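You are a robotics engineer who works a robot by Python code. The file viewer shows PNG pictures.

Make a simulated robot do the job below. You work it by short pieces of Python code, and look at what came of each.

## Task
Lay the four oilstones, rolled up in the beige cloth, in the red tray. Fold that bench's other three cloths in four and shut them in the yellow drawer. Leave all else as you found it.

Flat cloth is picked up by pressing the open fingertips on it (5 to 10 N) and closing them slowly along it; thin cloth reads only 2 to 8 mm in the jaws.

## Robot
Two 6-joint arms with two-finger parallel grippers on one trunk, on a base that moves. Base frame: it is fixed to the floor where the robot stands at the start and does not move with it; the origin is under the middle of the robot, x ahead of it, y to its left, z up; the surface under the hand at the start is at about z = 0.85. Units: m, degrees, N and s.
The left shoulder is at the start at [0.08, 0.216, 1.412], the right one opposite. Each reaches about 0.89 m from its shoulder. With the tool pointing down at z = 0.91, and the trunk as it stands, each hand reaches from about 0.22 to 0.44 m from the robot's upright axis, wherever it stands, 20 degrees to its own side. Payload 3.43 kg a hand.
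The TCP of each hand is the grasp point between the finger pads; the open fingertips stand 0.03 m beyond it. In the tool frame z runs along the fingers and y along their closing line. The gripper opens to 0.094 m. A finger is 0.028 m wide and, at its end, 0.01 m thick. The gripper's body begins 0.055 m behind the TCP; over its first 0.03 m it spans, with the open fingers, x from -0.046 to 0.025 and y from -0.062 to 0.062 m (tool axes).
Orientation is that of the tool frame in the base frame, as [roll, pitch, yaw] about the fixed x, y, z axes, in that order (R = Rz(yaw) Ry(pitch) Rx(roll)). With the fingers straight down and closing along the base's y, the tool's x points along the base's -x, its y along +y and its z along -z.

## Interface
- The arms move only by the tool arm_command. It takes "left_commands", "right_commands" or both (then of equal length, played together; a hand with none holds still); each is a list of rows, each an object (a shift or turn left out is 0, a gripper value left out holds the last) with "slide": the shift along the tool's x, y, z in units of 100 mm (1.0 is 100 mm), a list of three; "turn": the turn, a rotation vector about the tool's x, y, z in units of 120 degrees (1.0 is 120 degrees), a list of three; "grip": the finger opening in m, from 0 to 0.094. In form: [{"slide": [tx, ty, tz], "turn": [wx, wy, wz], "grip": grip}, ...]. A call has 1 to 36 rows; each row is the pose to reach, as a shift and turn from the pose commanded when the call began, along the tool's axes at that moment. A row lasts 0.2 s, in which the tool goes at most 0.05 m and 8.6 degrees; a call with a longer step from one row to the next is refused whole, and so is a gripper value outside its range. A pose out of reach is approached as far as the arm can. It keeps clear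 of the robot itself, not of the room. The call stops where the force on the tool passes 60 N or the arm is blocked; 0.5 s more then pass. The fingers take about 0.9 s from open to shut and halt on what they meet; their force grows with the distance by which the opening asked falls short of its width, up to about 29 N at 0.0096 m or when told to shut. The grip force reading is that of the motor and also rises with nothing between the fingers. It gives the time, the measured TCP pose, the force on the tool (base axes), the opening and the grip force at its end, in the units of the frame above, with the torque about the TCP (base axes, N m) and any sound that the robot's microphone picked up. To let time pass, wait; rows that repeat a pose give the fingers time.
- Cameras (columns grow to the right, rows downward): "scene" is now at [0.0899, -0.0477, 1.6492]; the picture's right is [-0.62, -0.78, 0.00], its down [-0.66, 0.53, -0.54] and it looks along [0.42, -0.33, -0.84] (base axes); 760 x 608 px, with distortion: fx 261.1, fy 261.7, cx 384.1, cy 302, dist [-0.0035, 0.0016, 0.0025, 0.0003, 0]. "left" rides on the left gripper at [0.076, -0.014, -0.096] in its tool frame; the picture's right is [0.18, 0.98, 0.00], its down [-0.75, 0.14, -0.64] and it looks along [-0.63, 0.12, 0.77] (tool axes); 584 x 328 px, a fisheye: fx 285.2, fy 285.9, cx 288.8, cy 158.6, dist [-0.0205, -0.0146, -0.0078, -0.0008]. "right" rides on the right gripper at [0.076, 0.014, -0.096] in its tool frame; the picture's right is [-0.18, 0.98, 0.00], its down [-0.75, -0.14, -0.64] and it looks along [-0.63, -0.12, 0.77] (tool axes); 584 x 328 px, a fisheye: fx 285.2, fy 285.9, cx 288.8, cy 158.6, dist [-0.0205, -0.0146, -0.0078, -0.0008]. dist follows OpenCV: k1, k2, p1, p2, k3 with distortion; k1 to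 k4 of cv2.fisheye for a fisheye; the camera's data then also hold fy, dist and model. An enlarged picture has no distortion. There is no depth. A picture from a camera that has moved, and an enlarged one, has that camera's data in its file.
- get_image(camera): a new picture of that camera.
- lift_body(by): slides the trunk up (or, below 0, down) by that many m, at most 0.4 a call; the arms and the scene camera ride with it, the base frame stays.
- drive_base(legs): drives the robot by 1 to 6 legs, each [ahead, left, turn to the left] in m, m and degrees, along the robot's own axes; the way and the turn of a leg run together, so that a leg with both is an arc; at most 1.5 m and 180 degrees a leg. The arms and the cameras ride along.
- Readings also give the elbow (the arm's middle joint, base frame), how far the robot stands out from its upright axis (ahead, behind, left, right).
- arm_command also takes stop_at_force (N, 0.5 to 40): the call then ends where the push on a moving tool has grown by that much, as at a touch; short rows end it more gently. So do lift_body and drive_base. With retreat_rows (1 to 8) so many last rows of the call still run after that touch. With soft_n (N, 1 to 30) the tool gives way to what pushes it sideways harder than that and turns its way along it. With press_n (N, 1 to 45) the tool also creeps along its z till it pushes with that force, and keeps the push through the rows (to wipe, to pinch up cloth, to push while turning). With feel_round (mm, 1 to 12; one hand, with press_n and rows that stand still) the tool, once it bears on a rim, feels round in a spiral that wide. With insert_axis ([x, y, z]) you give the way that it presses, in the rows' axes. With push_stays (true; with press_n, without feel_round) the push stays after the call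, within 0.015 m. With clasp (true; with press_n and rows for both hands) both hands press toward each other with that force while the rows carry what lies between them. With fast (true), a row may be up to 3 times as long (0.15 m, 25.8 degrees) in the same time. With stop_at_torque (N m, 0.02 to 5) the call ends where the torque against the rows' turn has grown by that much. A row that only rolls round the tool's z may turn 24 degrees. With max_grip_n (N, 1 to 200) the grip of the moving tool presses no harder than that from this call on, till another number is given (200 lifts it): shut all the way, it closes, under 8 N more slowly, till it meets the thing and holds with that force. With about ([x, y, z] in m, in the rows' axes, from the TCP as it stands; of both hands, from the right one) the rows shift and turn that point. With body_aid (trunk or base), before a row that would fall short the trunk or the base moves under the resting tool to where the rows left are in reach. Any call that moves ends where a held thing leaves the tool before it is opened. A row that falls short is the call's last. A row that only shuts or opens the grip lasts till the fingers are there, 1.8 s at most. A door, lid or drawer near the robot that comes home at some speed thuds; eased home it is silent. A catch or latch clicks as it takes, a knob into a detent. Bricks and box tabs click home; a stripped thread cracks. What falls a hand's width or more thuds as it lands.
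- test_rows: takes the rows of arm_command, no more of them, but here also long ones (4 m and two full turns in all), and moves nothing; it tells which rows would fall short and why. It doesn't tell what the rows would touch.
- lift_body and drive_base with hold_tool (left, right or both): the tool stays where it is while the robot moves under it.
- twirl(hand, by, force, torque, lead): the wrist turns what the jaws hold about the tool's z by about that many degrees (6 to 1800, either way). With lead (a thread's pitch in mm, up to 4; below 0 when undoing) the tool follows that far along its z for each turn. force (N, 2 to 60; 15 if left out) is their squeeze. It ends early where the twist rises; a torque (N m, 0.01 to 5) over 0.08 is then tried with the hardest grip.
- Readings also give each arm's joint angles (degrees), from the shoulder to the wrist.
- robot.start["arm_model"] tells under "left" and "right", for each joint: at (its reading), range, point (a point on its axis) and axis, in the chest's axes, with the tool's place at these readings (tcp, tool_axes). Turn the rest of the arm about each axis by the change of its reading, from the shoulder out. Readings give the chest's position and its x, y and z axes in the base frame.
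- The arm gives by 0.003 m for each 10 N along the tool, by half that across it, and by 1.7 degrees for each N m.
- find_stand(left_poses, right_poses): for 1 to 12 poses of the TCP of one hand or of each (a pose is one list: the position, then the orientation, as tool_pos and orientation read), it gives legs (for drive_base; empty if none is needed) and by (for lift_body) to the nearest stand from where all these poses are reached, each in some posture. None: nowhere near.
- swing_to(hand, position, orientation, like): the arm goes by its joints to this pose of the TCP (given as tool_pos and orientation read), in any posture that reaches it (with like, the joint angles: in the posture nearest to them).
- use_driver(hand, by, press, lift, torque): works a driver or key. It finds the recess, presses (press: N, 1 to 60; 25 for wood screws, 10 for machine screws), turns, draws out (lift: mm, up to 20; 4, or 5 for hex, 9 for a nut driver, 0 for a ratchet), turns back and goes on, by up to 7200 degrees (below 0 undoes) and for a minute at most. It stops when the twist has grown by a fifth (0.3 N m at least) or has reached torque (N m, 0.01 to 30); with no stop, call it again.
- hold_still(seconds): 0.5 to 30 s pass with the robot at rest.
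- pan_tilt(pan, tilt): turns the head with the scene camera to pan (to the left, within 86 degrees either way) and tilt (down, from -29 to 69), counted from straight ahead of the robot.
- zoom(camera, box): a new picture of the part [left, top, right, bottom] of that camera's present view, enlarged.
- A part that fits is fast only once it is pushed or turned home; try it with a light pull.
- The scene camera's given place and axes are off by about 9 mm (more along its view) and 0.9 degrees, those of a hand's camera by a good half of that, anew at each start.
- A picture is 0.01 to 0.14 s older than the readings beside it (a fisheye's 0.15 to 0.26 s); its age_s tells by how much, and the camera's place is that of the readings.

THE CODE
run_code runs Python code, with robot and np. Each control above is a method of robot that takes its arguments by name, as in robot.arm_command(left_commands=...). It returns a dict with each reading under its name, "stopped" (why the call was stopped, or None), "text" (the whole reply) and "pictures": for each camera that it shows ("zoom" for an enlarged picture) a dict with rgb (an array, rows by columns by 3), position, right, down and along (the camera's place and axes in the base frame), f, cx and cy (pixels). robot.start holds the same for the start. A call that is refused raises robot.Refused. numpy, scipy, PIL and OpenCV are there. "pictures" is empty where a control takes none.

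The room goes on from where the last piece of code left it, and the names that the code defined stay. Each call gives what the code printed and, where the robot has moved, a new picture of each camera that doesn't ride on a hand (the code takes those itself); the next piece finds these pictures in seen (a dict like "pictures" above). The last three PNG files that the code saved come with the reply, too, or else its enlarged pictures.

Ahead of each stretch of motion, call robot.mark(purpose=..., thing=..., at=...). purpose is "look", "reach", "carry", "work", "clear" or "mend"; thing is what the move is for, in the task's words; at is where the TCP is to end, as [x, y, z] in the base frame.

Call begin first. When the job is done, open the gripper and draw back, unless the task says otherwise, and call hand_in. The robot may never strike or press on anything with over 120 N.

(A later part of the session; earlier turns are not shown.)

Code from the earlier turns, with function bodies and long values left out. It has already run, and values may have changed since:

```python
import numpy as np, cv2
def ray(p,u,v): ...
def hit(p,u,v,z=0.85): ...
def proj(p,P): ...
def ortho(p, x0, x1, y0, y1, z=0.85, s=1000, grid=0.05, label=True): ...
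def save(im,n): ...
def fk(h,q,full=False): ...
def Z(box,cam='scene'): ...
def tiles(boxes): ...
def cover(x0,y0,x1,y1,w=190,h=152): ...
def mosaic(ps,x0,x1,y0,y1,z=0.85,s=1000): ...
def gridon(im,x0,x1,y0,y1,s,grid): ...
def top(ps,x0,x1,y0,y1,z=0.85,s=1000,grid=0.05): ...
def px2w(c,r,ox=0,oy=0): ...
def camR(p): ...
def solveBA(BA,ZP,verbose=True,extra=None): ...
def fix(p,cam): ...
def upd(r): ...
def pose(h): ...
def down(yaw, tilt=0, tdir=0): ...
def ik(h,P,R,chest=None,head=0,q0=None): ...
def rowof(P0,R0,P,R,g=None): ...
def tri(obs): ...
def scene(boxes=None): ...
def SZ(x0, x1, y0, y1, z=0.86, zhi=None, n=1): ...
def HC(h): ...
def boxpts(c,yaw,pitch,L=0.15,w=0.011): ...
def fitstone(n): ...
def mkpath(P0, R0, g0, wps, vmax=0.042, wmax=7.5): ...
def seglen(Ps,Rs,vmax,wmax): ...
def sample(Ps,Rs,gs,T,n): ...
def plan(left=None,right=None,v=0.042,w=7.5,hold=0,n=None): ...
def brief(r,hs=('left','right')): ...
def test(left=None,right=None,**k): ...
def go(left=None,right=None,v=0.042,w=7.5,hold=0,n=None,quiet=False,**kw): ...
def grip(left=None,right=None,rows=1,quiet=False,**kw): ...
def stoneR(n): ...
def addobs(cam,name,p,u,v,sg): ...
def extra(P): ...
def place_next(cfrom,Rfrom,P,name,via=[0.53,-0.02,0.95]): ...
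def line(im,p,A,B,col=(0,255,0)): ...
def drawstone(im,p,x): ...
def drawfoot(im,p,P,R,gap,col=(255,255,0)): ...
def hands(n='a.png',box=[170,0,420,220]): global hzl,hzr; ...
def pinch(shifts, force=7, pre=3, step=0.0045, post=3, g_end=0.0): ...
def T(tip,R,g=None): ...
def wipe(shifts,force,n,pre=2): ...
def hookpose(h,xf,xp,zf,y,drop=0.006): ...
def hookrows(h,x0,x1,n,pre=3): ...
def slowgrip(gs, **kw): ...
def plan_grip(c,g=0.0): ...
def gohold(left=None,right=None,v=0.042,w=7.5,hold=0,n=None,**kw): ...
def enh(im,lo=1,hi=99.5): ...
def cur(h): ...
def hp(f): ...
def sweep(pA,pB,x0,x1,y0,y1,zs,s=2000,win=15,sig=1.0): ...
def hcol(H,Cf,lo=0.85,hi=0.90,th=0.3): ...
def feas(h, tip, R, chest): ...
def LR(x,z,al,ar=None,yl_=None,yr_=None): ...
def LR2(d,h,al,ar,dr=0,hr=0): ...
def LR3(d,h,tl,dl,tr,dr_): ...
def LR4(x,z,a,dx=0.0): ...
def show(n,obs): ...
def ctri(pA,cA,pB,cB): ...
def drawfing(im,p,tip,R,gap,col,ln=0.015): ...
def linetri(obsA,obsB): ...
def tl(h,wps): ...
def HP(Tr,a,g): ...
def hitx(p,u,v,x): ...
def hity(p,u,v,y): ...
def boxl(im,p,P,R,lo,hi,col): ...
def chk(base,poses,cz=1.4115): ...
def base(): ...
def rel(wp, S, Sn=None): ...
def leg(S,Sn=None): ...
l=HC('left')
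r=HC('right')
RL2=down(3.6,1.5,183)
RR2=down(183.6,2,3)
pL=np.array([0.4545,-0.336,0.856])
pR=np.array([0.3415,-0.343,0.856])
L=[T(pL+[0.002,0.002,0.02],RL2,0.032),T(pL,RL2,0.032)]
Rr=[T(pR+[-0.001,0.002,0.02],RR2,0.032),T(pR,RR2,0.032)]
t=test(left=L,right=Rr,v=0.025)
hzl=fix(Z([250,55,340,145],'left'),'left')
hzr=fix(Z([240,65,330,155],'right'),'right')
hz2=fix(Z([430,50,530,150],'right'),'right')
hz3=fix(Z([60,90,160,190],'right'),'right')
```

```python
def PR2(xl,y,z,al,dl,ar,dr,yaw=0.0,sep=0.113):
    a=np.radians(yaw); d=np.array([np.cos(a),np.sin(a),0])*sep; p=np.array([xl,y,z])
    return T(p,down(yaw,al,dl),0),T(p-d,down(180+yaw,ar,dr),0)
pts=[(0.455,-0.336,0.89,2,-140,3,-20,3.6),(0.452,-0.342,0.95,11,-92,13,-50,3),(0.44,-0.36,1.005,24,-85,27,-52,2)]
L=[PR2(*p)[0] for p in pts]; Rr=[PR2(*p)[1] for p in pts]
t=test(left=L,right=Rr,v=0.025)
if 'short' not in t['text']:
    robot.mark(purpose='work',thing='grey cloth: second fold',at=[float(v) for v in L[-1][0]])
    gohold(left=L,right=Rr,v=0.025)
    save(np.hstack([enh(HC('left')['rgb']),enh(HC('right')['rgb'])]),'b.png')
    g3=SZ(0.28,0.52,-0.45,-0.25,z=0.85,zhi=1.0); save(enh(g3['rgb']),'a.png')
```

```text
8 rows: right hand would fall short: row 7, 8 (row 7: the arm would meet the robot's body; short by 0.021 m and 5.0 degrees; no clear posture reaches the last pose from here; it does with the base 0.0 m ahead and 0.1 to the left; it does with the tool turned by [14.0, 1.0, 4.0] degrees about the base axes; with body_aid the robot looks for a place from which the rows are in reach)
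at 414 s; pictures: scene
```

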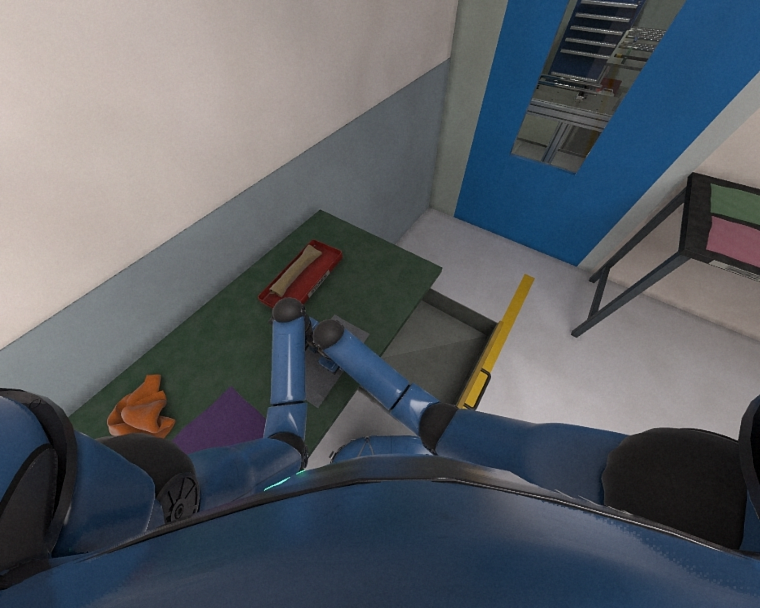

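```python
pts=[(0.455,-0.338,0.89,2,-140,3,-20,3.6),(0.450,-0.358,0.95,10,-92,12,-35,2),(0.43,-0.41,1.003,21,-85,24,-40,-2)]
L=[PR2(*p)[0] for p in pts]; Rr=[PR2(*p)[1] for p in pts]
t=test(left=L,right=Rr,v=0.025)
if 'short' not in t['text']:
    robot.mark(purpose='work',thing='grey cloth: second fold',at=[float(v) for v in L[-1][0]])
    gohold(left=L,right=Rr,v=0.025)
    save(np.hstack([enh(HC('left')['rgb']),enh(HC('right')['rgb'])]),'b.png')
    g3=SZ(0.26,0.50,-0.50,-0.30,z=0.85,zhi=1.0); save(enh(g3['rgb']),'a.png')
```

```text
9 rows: every row is in reach
t=416.4 stopped=None
 left [ 0.4294 -0.401   1.0295] [159.7  -2.6  -1.8] F=[-1.9  1.3  1. ] gap=0.0023 gf=28.8
 right [ 0.3083 -0.3987  1.0294] [-164.6   18.5 -179.5] F=[ 2.1  0.3 -0.1] gap=0.0023 gf=28.7
 left joints allow a turn about the tool's z of: [40.0, -290.0]
 right joints allow a turn about the tool's z of: [180.0, -160.0]
at 417 s; pictures: scene, b.png, a.png
```

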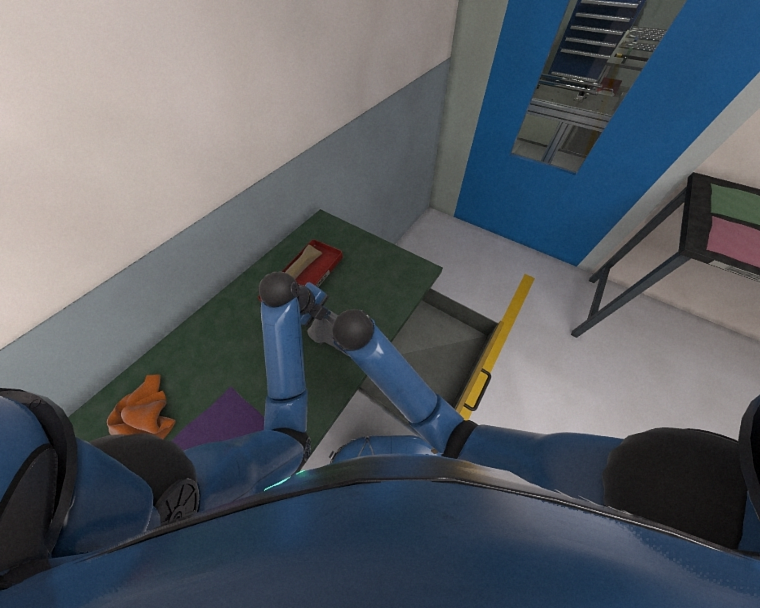

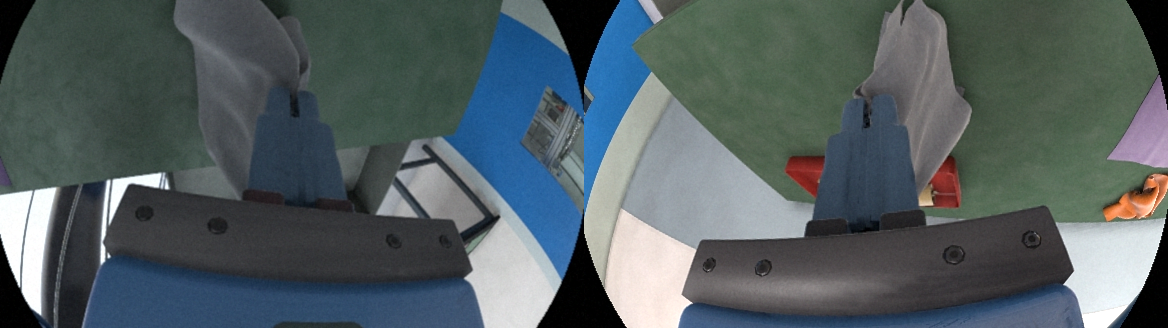

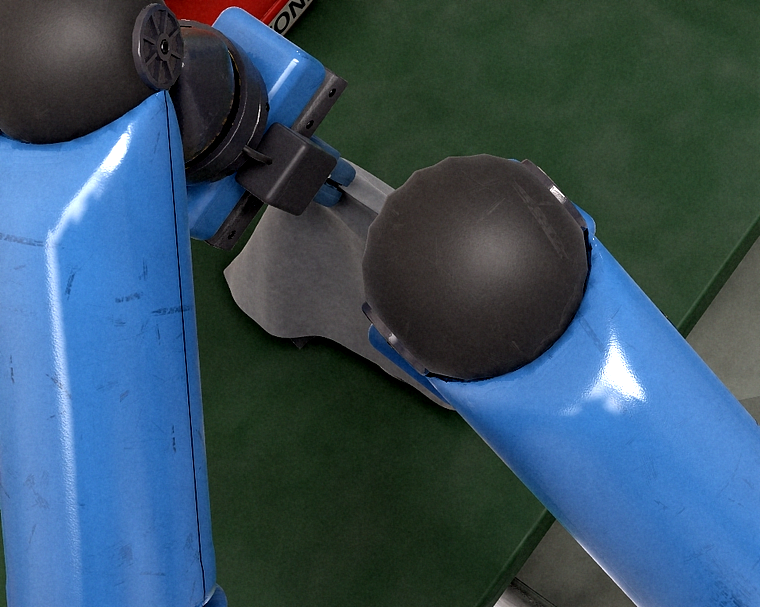

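```python
hzl=fix(Z([130,0,370,200],'left'),'left'); hzr=fix(Z([220,0,430,200],'right'),'right')
save(np.hstack([enh(hzl['rgb']),enh(hzr['rgb'])]),'a.png')
d4=SZ(-0.04,0.28,-0.80,-0.31,z=0.70,zhi=0.82); im=enh(d4['rgb']).copy()
for z,c in ((0.708,(255,255,0)),(0.808,(0,255,255))):
    Q=[[-0.006,-0.331,z],[0.26,-0.331,z],[0.26,-0.783,z],[-0.006,-0.783,z]]
    for i in range(4): line(im,d4,Q[i],Q[(i+1)%4],c)
save(im,'b.png'); save(enh(d4['rgb']),'c.png')
```

```text
at 417 s; pictures: a.png, b.png, c.png
```

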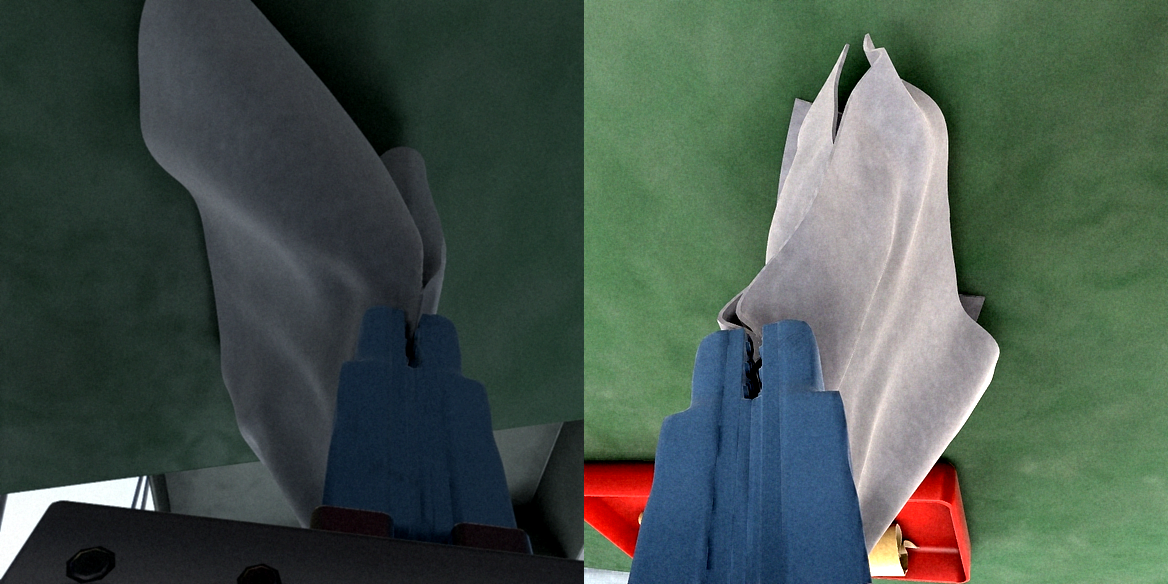

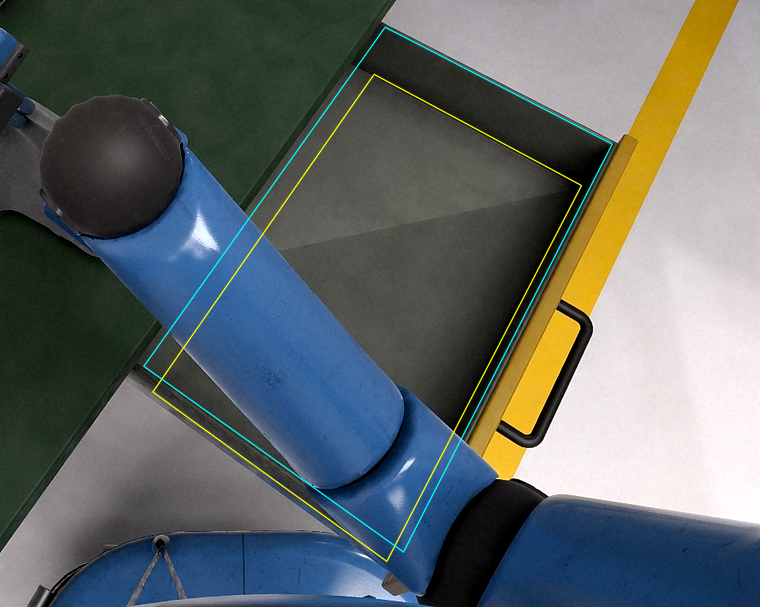

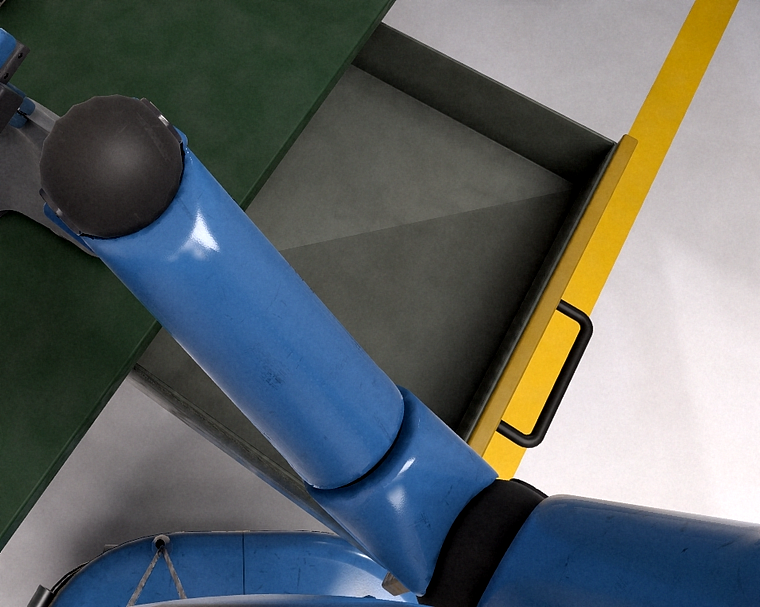

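```python
xl=0.150
pts=[(0.33,-0.46,1.008,21,-85,24,-50,-4),(0.22,-0.49,1.005,21,-90,24,-62,-3),(xl+0.005,-0.475,0.965,15,-95,17,-62,0),(xl,-0.42,0.905,6,-105,7,-55,0),(xl,-0.385,0.876,3,-130,4,-40,0)]
L=[PR2(*p)[0] for p in pts]; Rr=[PR2(*p)[1] for p in pts]
t=test(left=L,right=Rr,v=0.03)
if 'short' not in t['text']:
    robot.mark(purpose='carry',thing='grey cloth into the yellow drawer',at=[xl,-0.535,0.76])
    gohold(left=L,right=Rr,v=0.03)
    hzl=fix(Z([130,0,400,220],'left'),'left'); hzr=fix(Z([180,0,450,220],'right'),'right')
    save(np.hstack([enh(hzl['rgb']),enh(hzr['rgb'])]),'a.png')
    d4=SZ(-0.04,0.28,-0.60,-0.28,z=0.70,zhi=0.88); save(enh(d4['rgb']),'b.png')
```

```text
16 rows: every row is in reach
t=420.2 stopped=None
 left [ 0.1504 -0.3833  0.907 ] [177.4   2.2   0. ] F=[-0.1  0.5  0.5] gap=0.0023 gf=29.1
 right [ 0.0344 -0.3834  0.9064] [-177.1    3.   180. ] F=[1.8 1.  0.5] gap=0.0023 gf=28.8
 left joints allow a turn about the tool's z of: [90.0, -250.0]
 right joints allow a turn about the tool's z of: [190.0, -140.0]
at 420 s; pictures: scene, a.png, b.png
```

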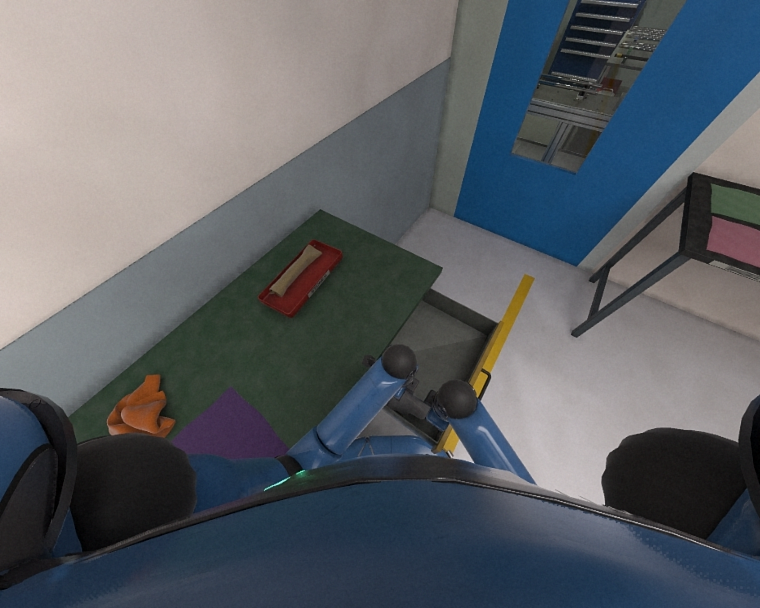

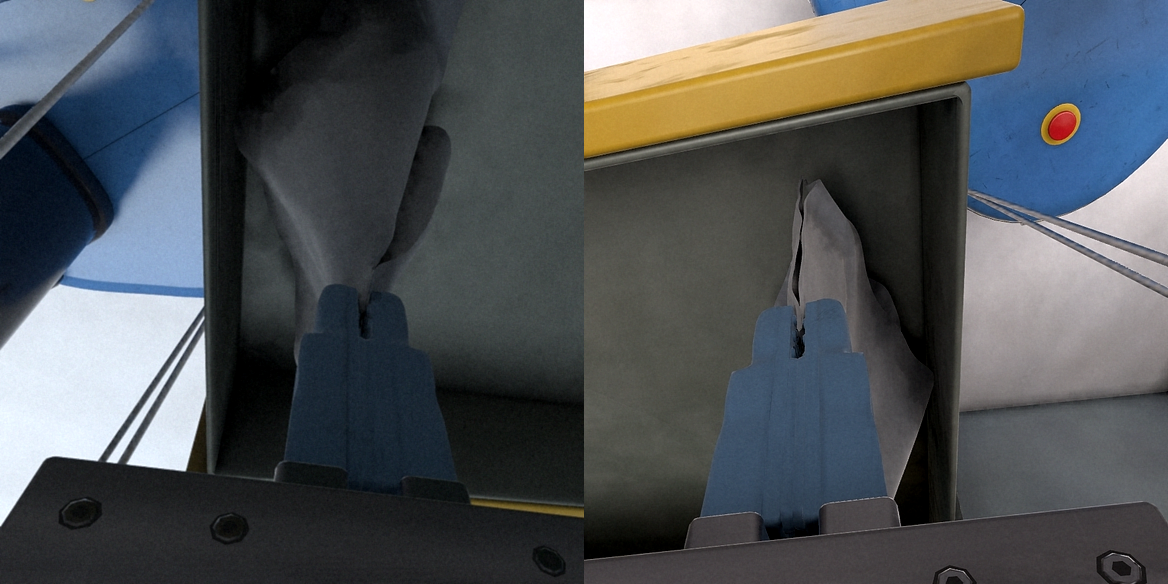

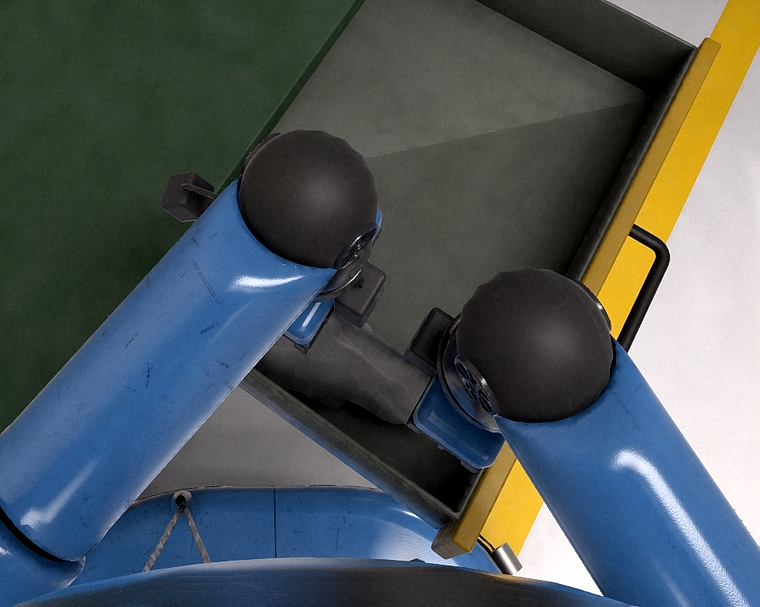

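```python
pts=[(xl,-0.387,0.859,2,-130,3,-30,0),(xl,-0.407,0.843,2,-140,3,-10,0),(xl,-0.442,0.820,1,-160,3,20,0),(xl,-0.477,0.790,1,180,4,45,0),(xl,-0.512,0.757,1,170,6,60,0),(xl,-0.538,0.730,1,170,7,65,0)]
L=[PR2(*p)[0] for p in pts]; Rr=[PR2(*p)[1] for p in pts]
t=test(left=L,right=Rr,v=0.02)
if 'short' not in t['text']:
    gohold(left=L,right=Rr,v=0.02)
    save(np.hstack([enh(HC('left')['rgb']),enh(HC('right')['rgb'])]),'a.png')
    d4=SZ(-0.04,0.24,-0.60,-0.32,z=0.70,zhi=0.80); save(enh(d4['rgb']),'b.png')
```

```text
13 rows: every row is in reach
t=423.5 stopped=None
 left [ 0.1516 -0.5383  0.7595] [-179.8    0.7    0. ] F=[-0.5  3.1 -0.2] gap=0.0023 gf=28.5
 right [ 0.0353 -0.5407  0.76  ] [173.6   3.1 179.9] F=[ 1.8  0.6 -0.3] gap=0.0023 gf=29.0
 left joints allow a turn about the tool's z of: [90.0, -250.0]
 right joints allow a turn about the tool's z of: [230.0, -110.0]
at 424 s; pictures: scene, a.png, b.png
```

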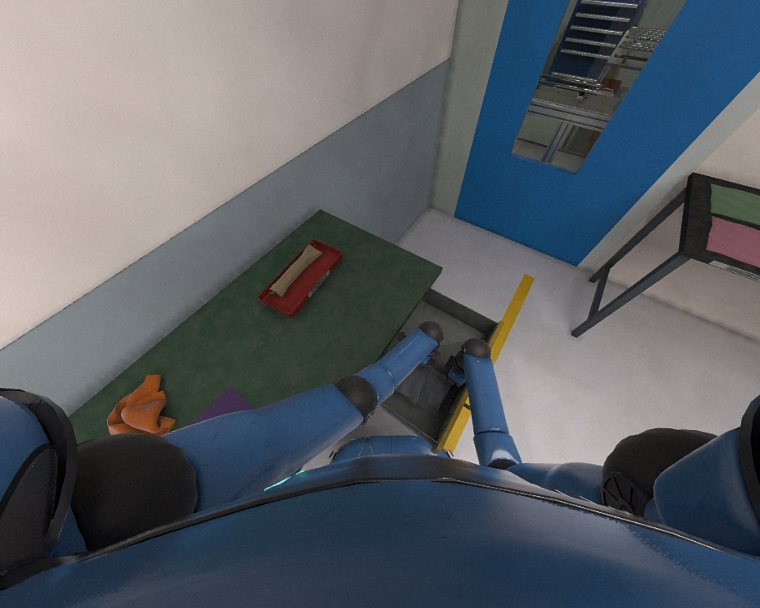

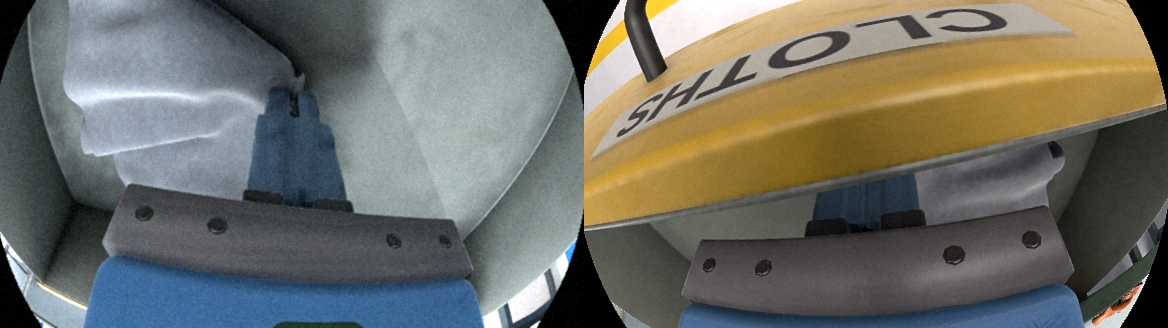

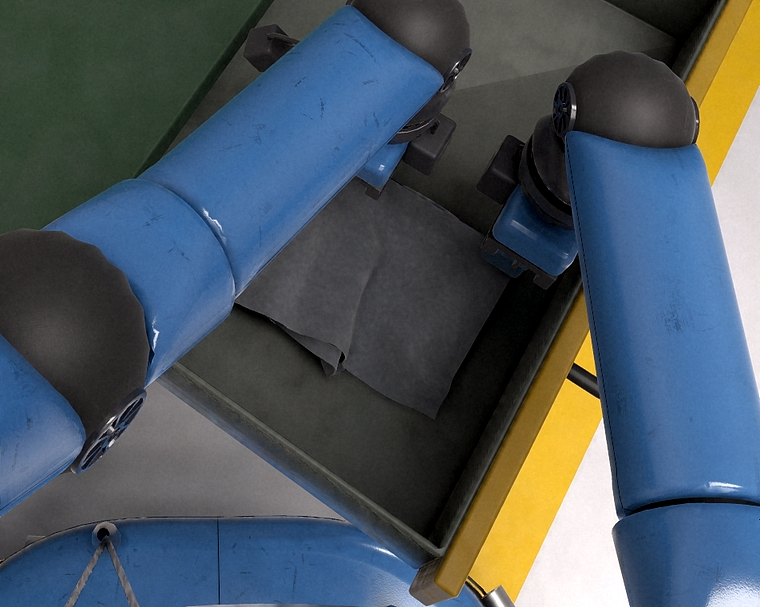

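```python
save(top(d4,-0.02,0.28,-0.60,-0.32,z=0.715,s=2400),'a.png')
hzl=fix(Z([30,0,340,230],'left'),'left'); save(enh(hzl['rgb']),'b.png')
d5=SZ(0.0,0.20,-0.52,-0.36,z=0.715); save(enh(d5['rgb']),'c.png')
```

```text
at 424 s; pictures: a.png, b.png, c.png
```

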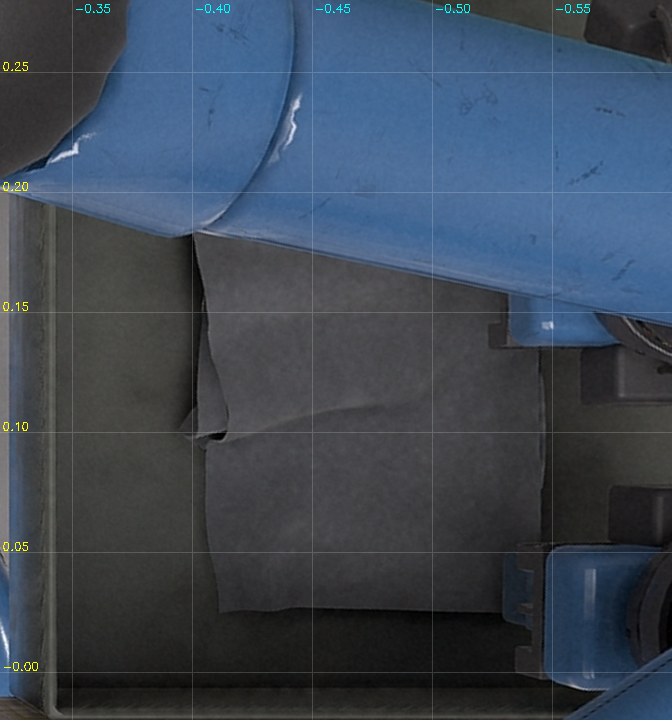

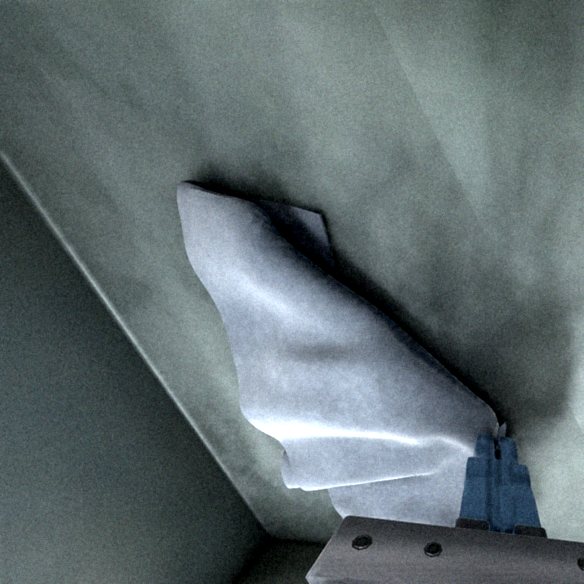

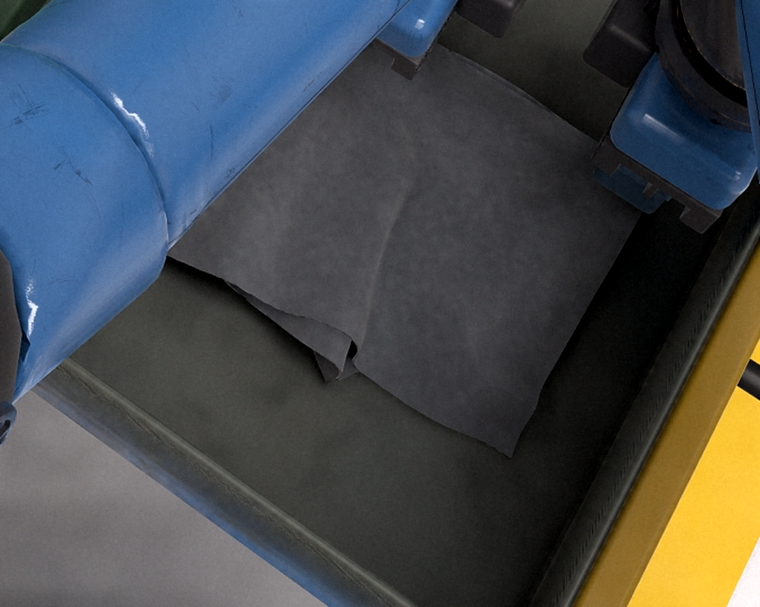

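```python
def avgZ(fn,n=4):
    ps=[fn() for _ in range(n)]; p=dict(ps[0]); p['rgb']=np.mean([q['rgb'].astype(np.float32) for q in ps],0); return p
def enh2(im,lo=1,hi=99.5,g=0.7):
    im=np.asarray(im,np.float32); a,b=np.percentile(im,[lo,hi]); return (np.clip((im-a)/(b-a),0,1)**g*255).astype(np.uint8)
d5=avgZ(lambda:SZ(0.01,0.17,-0.45,-0.38,z=0.715)); save(enh2(d5['rgb'],1,80),'a.png')
hzl=avgZ(lambda:fix(Z([50,60,200,200],'left'),'left')); save(enh2(hzl['rgb']),'b.png')
hzr=avgZ(lambda:fix(Z([330,120,510,260],'right'),'right')); save(enh2(hzr['rgb'],1,95),'c.png')
```

```text
at 424 s; pictures: a.png, b.png, c.png
```

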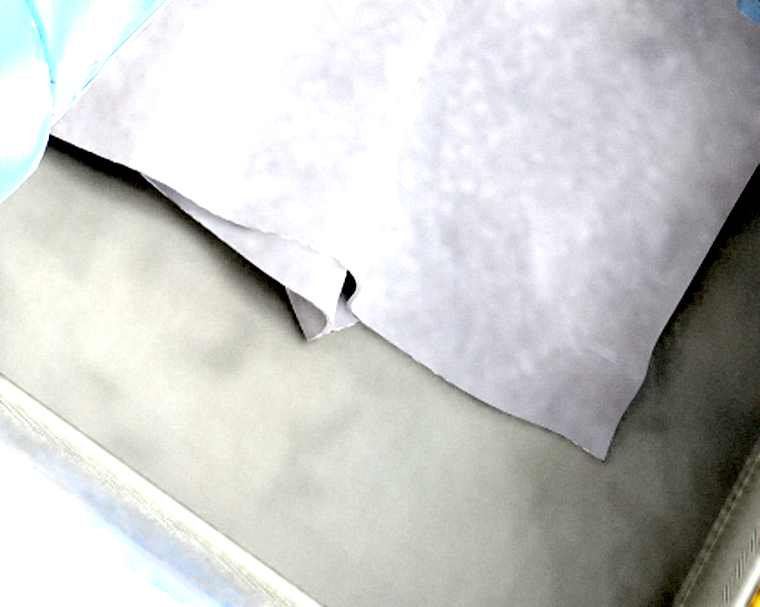

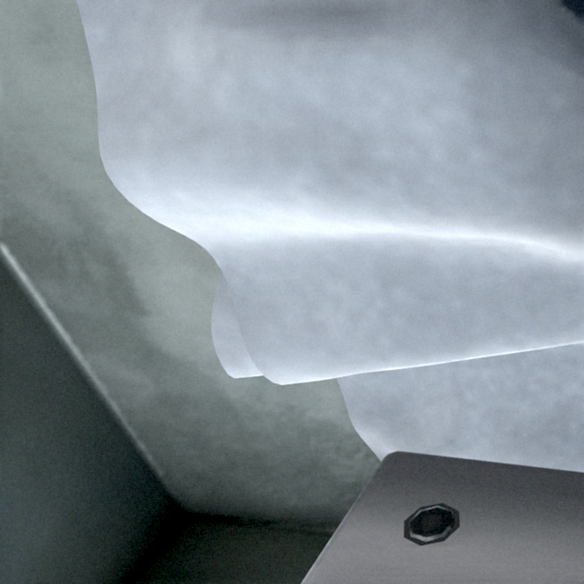

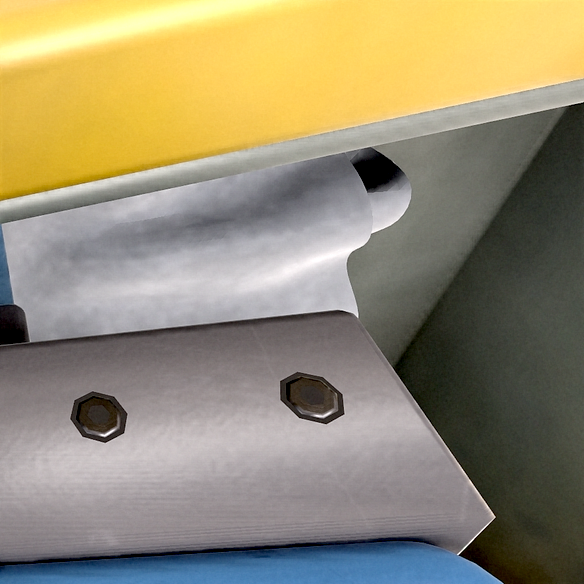

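```python
hzl=avgZ(lambda:fix(Z([30,0,340,230],'left'),'left')); hzl['rgb']=enh2(hzl['rgb'])
save(top([hzl],0.0,0.28,-0.60,-0.32,z=0.713,s=2400),'a.png')
d5=avgZ(lambda:SZ(0.08,0.135,-0.425,-0.385,z=0.715),6); save(enh2(d5['rgb'],1,99,0.9),'b.png')
hz4=avgZ(lambda:fix(Z([440,130,500,190],'right'),'right')); save(enh2(hz4['rgb'],1,70,0.8),'c.png')
print(hit(hzl,185,183,0.72),hit(hzl,320,212,0.71),hit(hzl,287,487,0.725))
```

```text
[ 0.2384 -0.4071  0.72  ] [ 0.2412 -0.4487  0.71  ] [ 0.0928 -0.3929  0.725 ]
at 424 s; pictures: a.png, b.png, c.png
```

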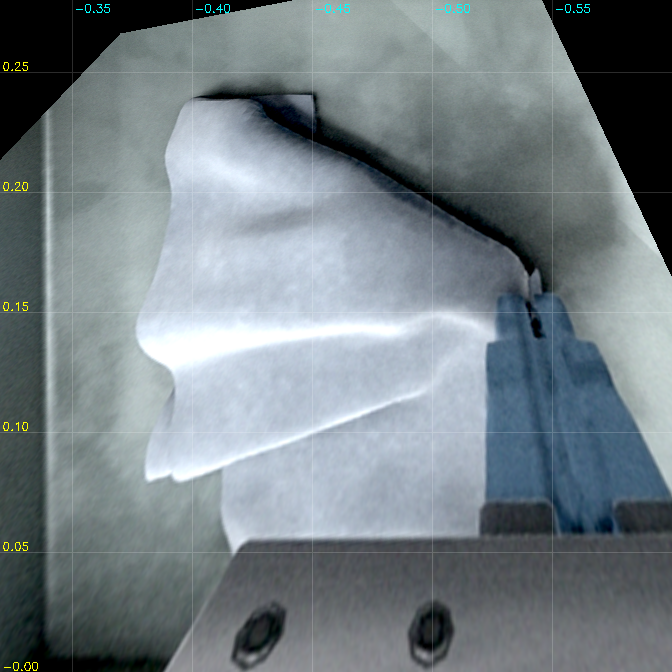

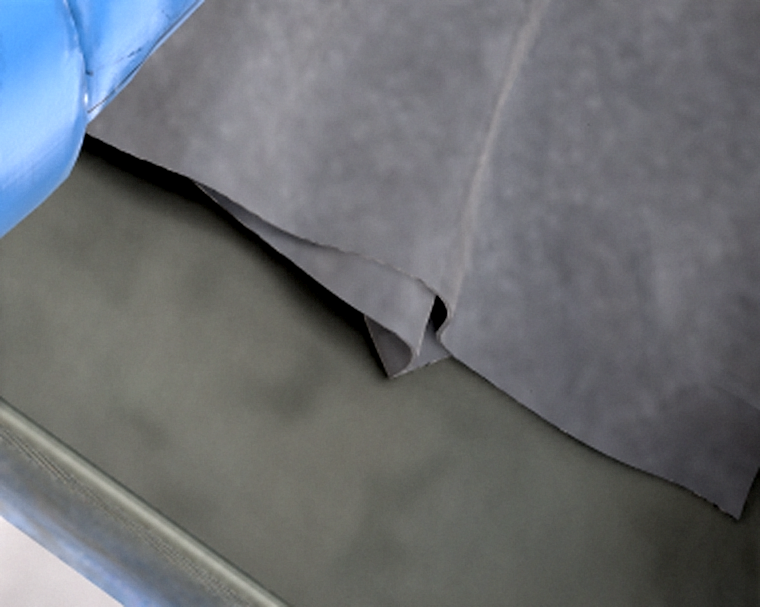

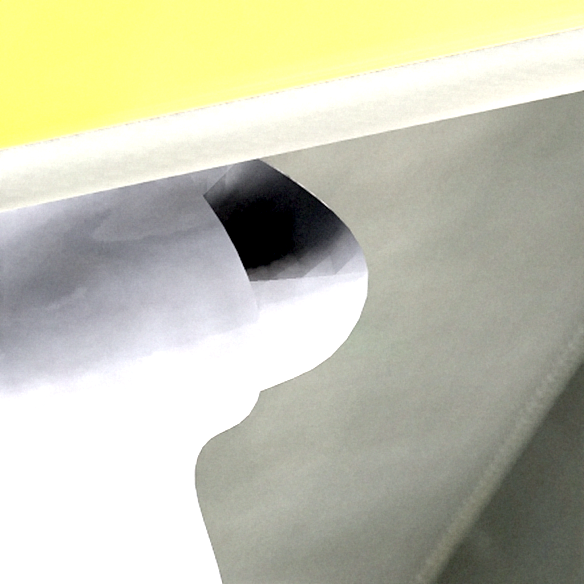

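```python
M=hit(d5,390,376,0.709); print(M)
hv=T([0.10,-0.378,0.755],down(90,4,-90),0.036)
L=[T([0.149,-0.53,0.765],down(8,1,-90),0.03),T([0.135,-0.46,0.79],down(45,3,-90),0.034),hv]
t=test(left=L)
if 'short' not in t['text']:
    robot.mark(purpose='mend',thing='grey cloth: take the other end of its middle line',at=[float(v) for v in hv[0]])
    grip(left=0.026,quiet=True)
    go(left=L)
    hzl=avgZ(lambda:fix(Z([170,20,420,230],'left'),'left')); save(enh2(hzl['rgb']),'a.png')
    l=HC('left'); save(enh2(l['rgb']),'b.png')
    d4=avgZ(lambda:SZ(0.0,0.27,-0.57,-0.35,z=0.712)); save(enh2(d4['rgb']),'c.png')
```

```text
[ 0.1003 -0.3958  0.709 ]
14 rows: every row is in reach
t=427.6 stopped=None
 left [ 0.1001 -0.3761  0.785 ] [-179.8    3.7   90.1] F=[1.5 1.8 0.7] gap=0.0342 gf=0.1
 left joints allow a turn about the tool's z of: [190.0, -150.0]
at 428 s; pictures: scene, a.png, b.png, c.png
```

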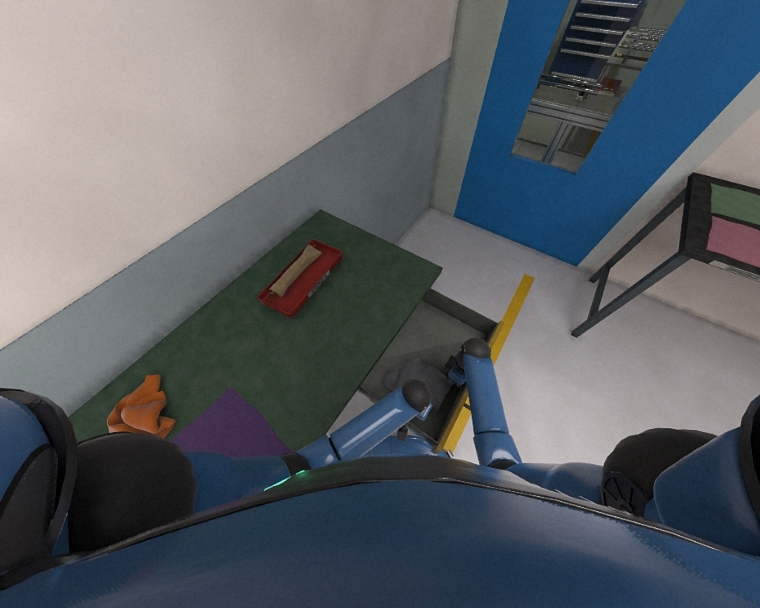

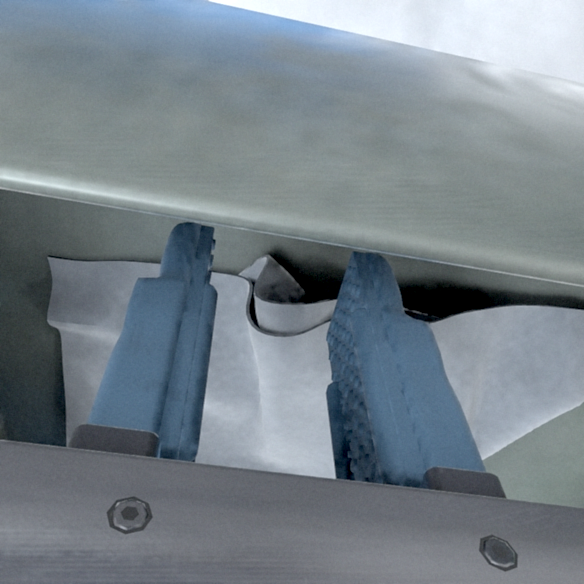

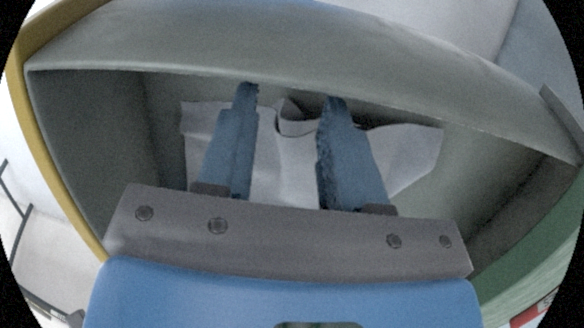

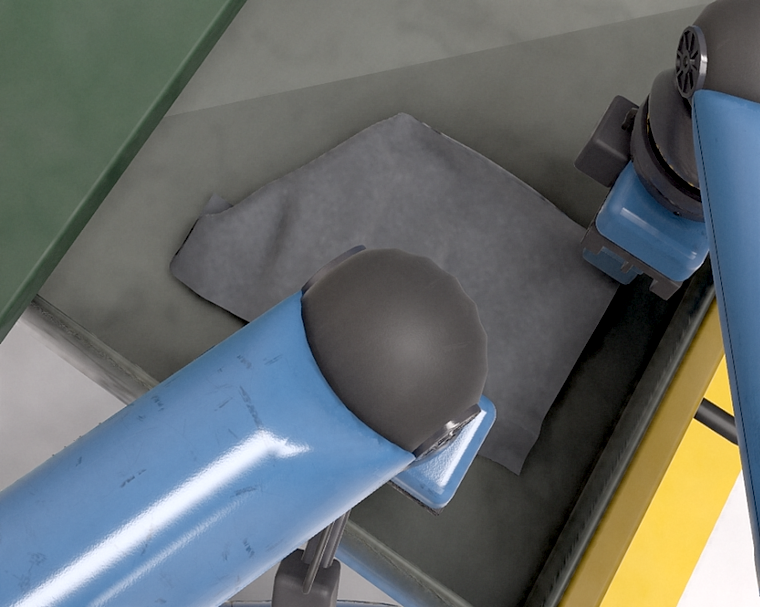

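```python
hz5=avgZ(lambda:fix(Z([262,88,332,148],'left'),'left'),6); save(enh2(hz5['rgb'],0.5,99.5,0.8),'a.png')
save(enh2(d5['rgb'],1,99,0.9),'b.png')
show('tip',[(hzl,268,256),(d5,390,376)])
```

```text
tip [ 0.1006 -0.3952  0.7114] [1.2, 1.9]
at 428 s; pictures: a.png, b.png
```

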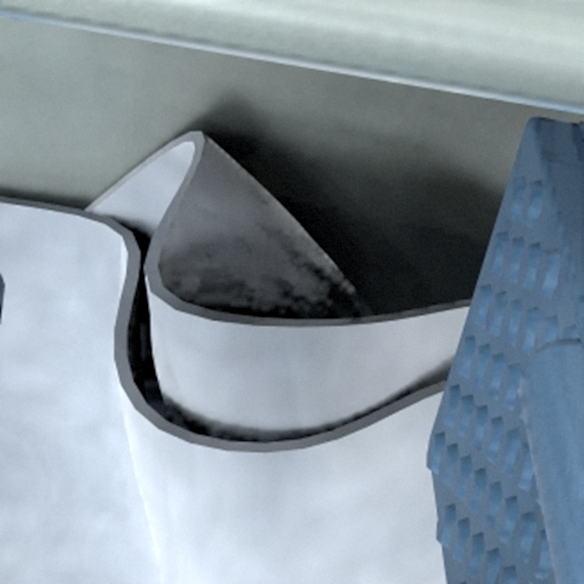

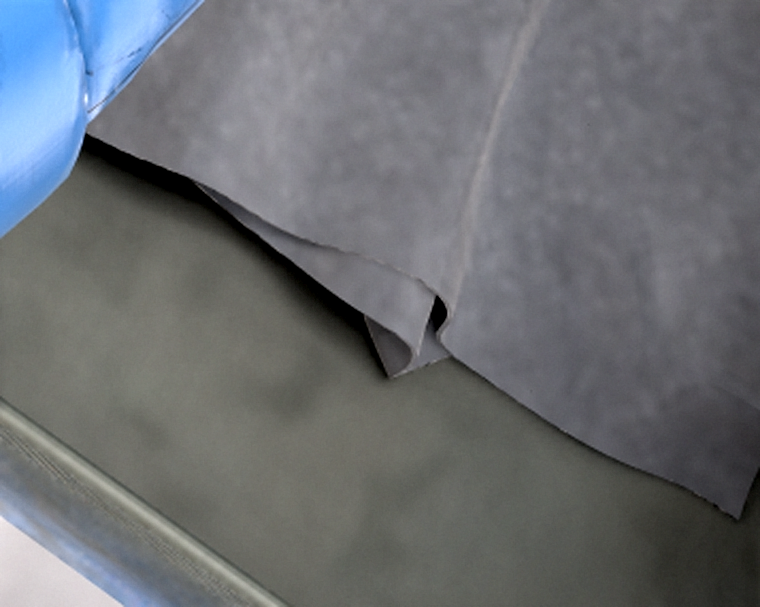

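```python
print('inner'); ctri(d5,[(392,374),(412,362),(410,348),(390,332),(350,305),(300,270),(250,226),(200,185)],hz5,[(198,135),(190,175),(160,235),(152,270),(165,298),(220,315),(300,322),(380,317),(466,303)])
print('outer'); ctri(d5,[(520,398),(455,358),(440,335),(446,315),(425,286),(380,265),(310,243),(250,218)],hz5,[(0,200),(85,212),(125,232),(132,270),(122,350),(145,412),(200,440),(270,446),(350,428),(445,380)])
print(hit(hz5,90,208,0.711),hit(d5,449,359,0.711),hit(hz5,365,315,0.713),hit(d5,365,316,0.713))
print(hit(hzl,49,257,0.713))
```

```text
inner
(392, 374) [186. 183.] [ 0.0997 -0.3939  0.721 ] [0.1, 0.1]
(412, 362) [152. 269.] [ 0.0974 -0.3962  0.731 ] [1.0, 2.5]
(410, 348) [169. 216.] [ 0.0995 -0.4021  0.7141] [0.0, 0.1]
(390, 332) [225. 315.] [ 0.1041 -0.3985  0.7325] [0.1, 0.3]
(350, 305) [341. 319.] [ 0.1141 -0.3991  0.7297] [0.0, 0.2]
(300, 270) [466. 303.] [ 0.1269 -0.4014  0.7206] [2.5, 6.0]
(250, 226) [466. 303.] [ 0.136  -0.4082  0.7073] [30.5, 70.4]
(200, 185) [466. 303.] [ 0.1449 -0.4137  0.6967] [58.5, 129.2]
outer
(520, 398) [  0. 200.] [ 0.0796 -0.4084  0.7062] [23.4, 52.4]
(455, 358) [ 65. 209.] [ 0.0905 -0.407   0.7082] [0.2, 0.5]
(440, 335) [117. 228.] [ 0.0957 -0.4099  0.7056] [0.2, 0.5]
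(446, 315) [125. 233.] [ 0.097  -0.4162  0.697 ] [0.0, 0.0]
(425, 286) [181. 430.] [ 0.1026 -0.4106  0.7333] [0.3, 0.6]
(380, 265) [303. 438.] [ 0.1129 -0.4087  0.7342] [0.2, 0.6]
(310, 243) [445. 380.] [ 0.127  -0.4068  0.7246] [6.3, 15.3]
(250, 218) [445. 380.] [ 0.1343 -0.4068  0.7216] [38.2, 91.4]
[ 0.0926 -0.4046  0.711 ] [ 0.0914 -0.4055  0.711 ] [ 0.1195 -0.4099  0.713 ] [ 0.111  -0.4025  0.713 ]
[ 0.0272 -0.4093  0.713 ]
at 428 s; pictures: none, as the robot has not moved
```

```python
RM=down(90,7,-90)
robot.mark(purpose='mend',thing='grey cloth: take the other end of its middle line',at=[0.101,-0.388,0.742])
r=go(left=[T([0.101,-0.378,0.725],RM,0.025),T([0.101,-0.3795,0.7135],RM,0.024),T([0.101,-0.3915,0.7125],RM,0.024)],v=0.012,stop_at_force=7)
if not r['stopped']: grip(left=0.0)
hzl=avgZ(lambda:fix(Z([200,40,400,220],'left'),'left')); save(enh2(hzl['rgb']),'a.png')
d4=avgZ(lambda:SZ(0.0,0.27,-0.57,-0.35,z=0.712)); save(enh2(d4['rgb']),'c.png')
```

```text
t=430.3 stopped=None
 left [ 0.1004 -0.3882  0.7427] [-179.9    6.5   90.1] F=[ 0.9  4.5 -0.5] gap=0.0258 gf=0.2
 left joints allow a turn about the tool's z of: [190.0, -150.0]
t=431.0 stopped=None
 left [ 0.1003 -0.3881  0.7424] [179.8   6.9  90. ] F=[0.4 4.6 0.4] gap=0.0019 gf=29.0
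 left joints allow a turn about the tool's z of: [190.0, -150.0]
at 431 s; pictures: scene, a.png, c.png
```

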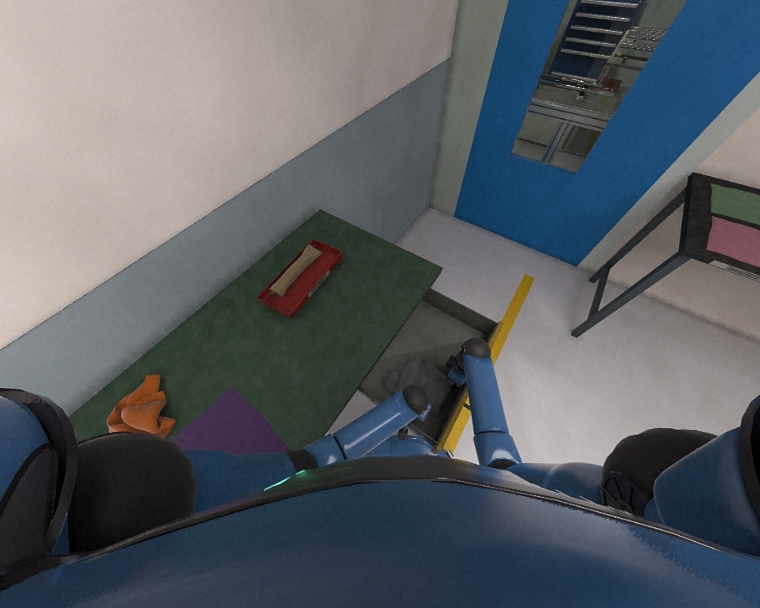

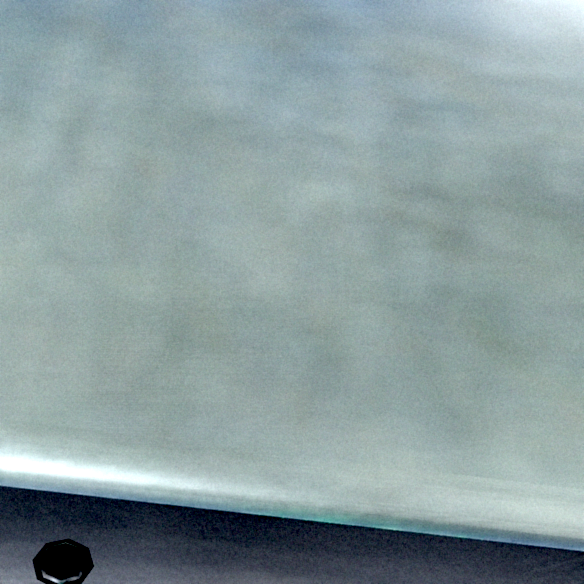

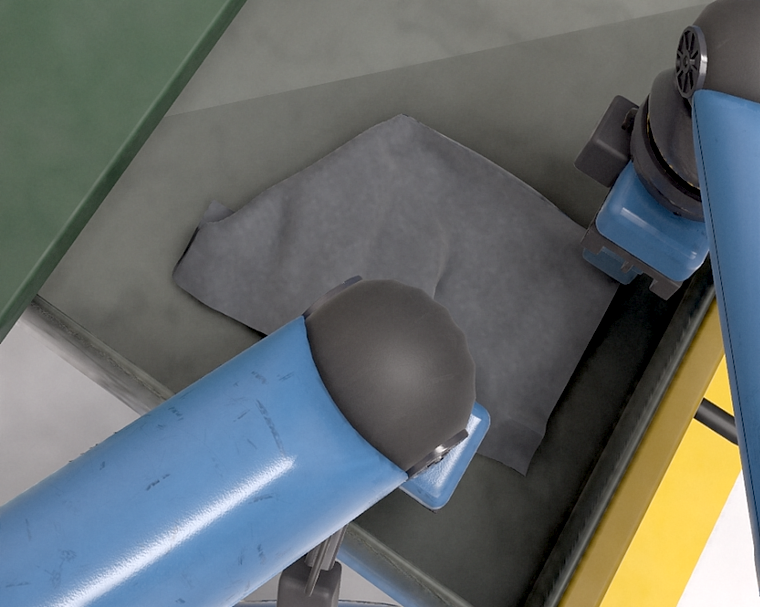

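```python
L=[T([0.106,-0.393,0.77],down(89,6,-90),0),T([0.135,-0.40,0.87],down(80,8,-95),0),T([0.19,-0.42,0.99],down(62,22,-95),0)]
Rr=[T([0.04,-0.56,0.785],down(198,4,30),0),T([0.045,-0.60,0.875],down(225,6,-50),0),T([0.06,-0.625,0.99],down(240,21,-58),0)]
t=test(left=L,right=Rr,v=0.028)
if 'short' not in t['text']:
    robot.mark(purpose='mend',thing='grey cloth: hang it from its middle line',at=[float(v) for v in L[-1][0]])
    gohold(left=L,right=Rr,v=0.028)
    save(np.hstack([enh2(HC('left')['rgb']),enh2(HC('right')['rgb'])]),'a.png')
    d4=SZ(0.0,0.27,-0.68,-0.36,z=0.72,zhi=1.0); save(enh2(d4['rgb']),'b.png')
```

```text
13 rows: every row is in reach
t=434.1 stopped=None
 left [ 0.1914 -0.4099  1.0183] [171.1  20.3  60.6] F=[ 0.4  1.8 -1.7] gap=0.0019 gf=28.9
 right [ 0.0542 -0.6162  1.0186] [-161.5   -9.7 -121.6] F=[ 1.1 -0.4  0.2] gap=0.0023 gf=28.8
 left joints allow a turn about the tool's z of: [150.0, -190.0]
 right joints allow a turn about the tool's z of: [290.0, -50.0]
at 435 s; pictures: scene, a.png, b.png
```

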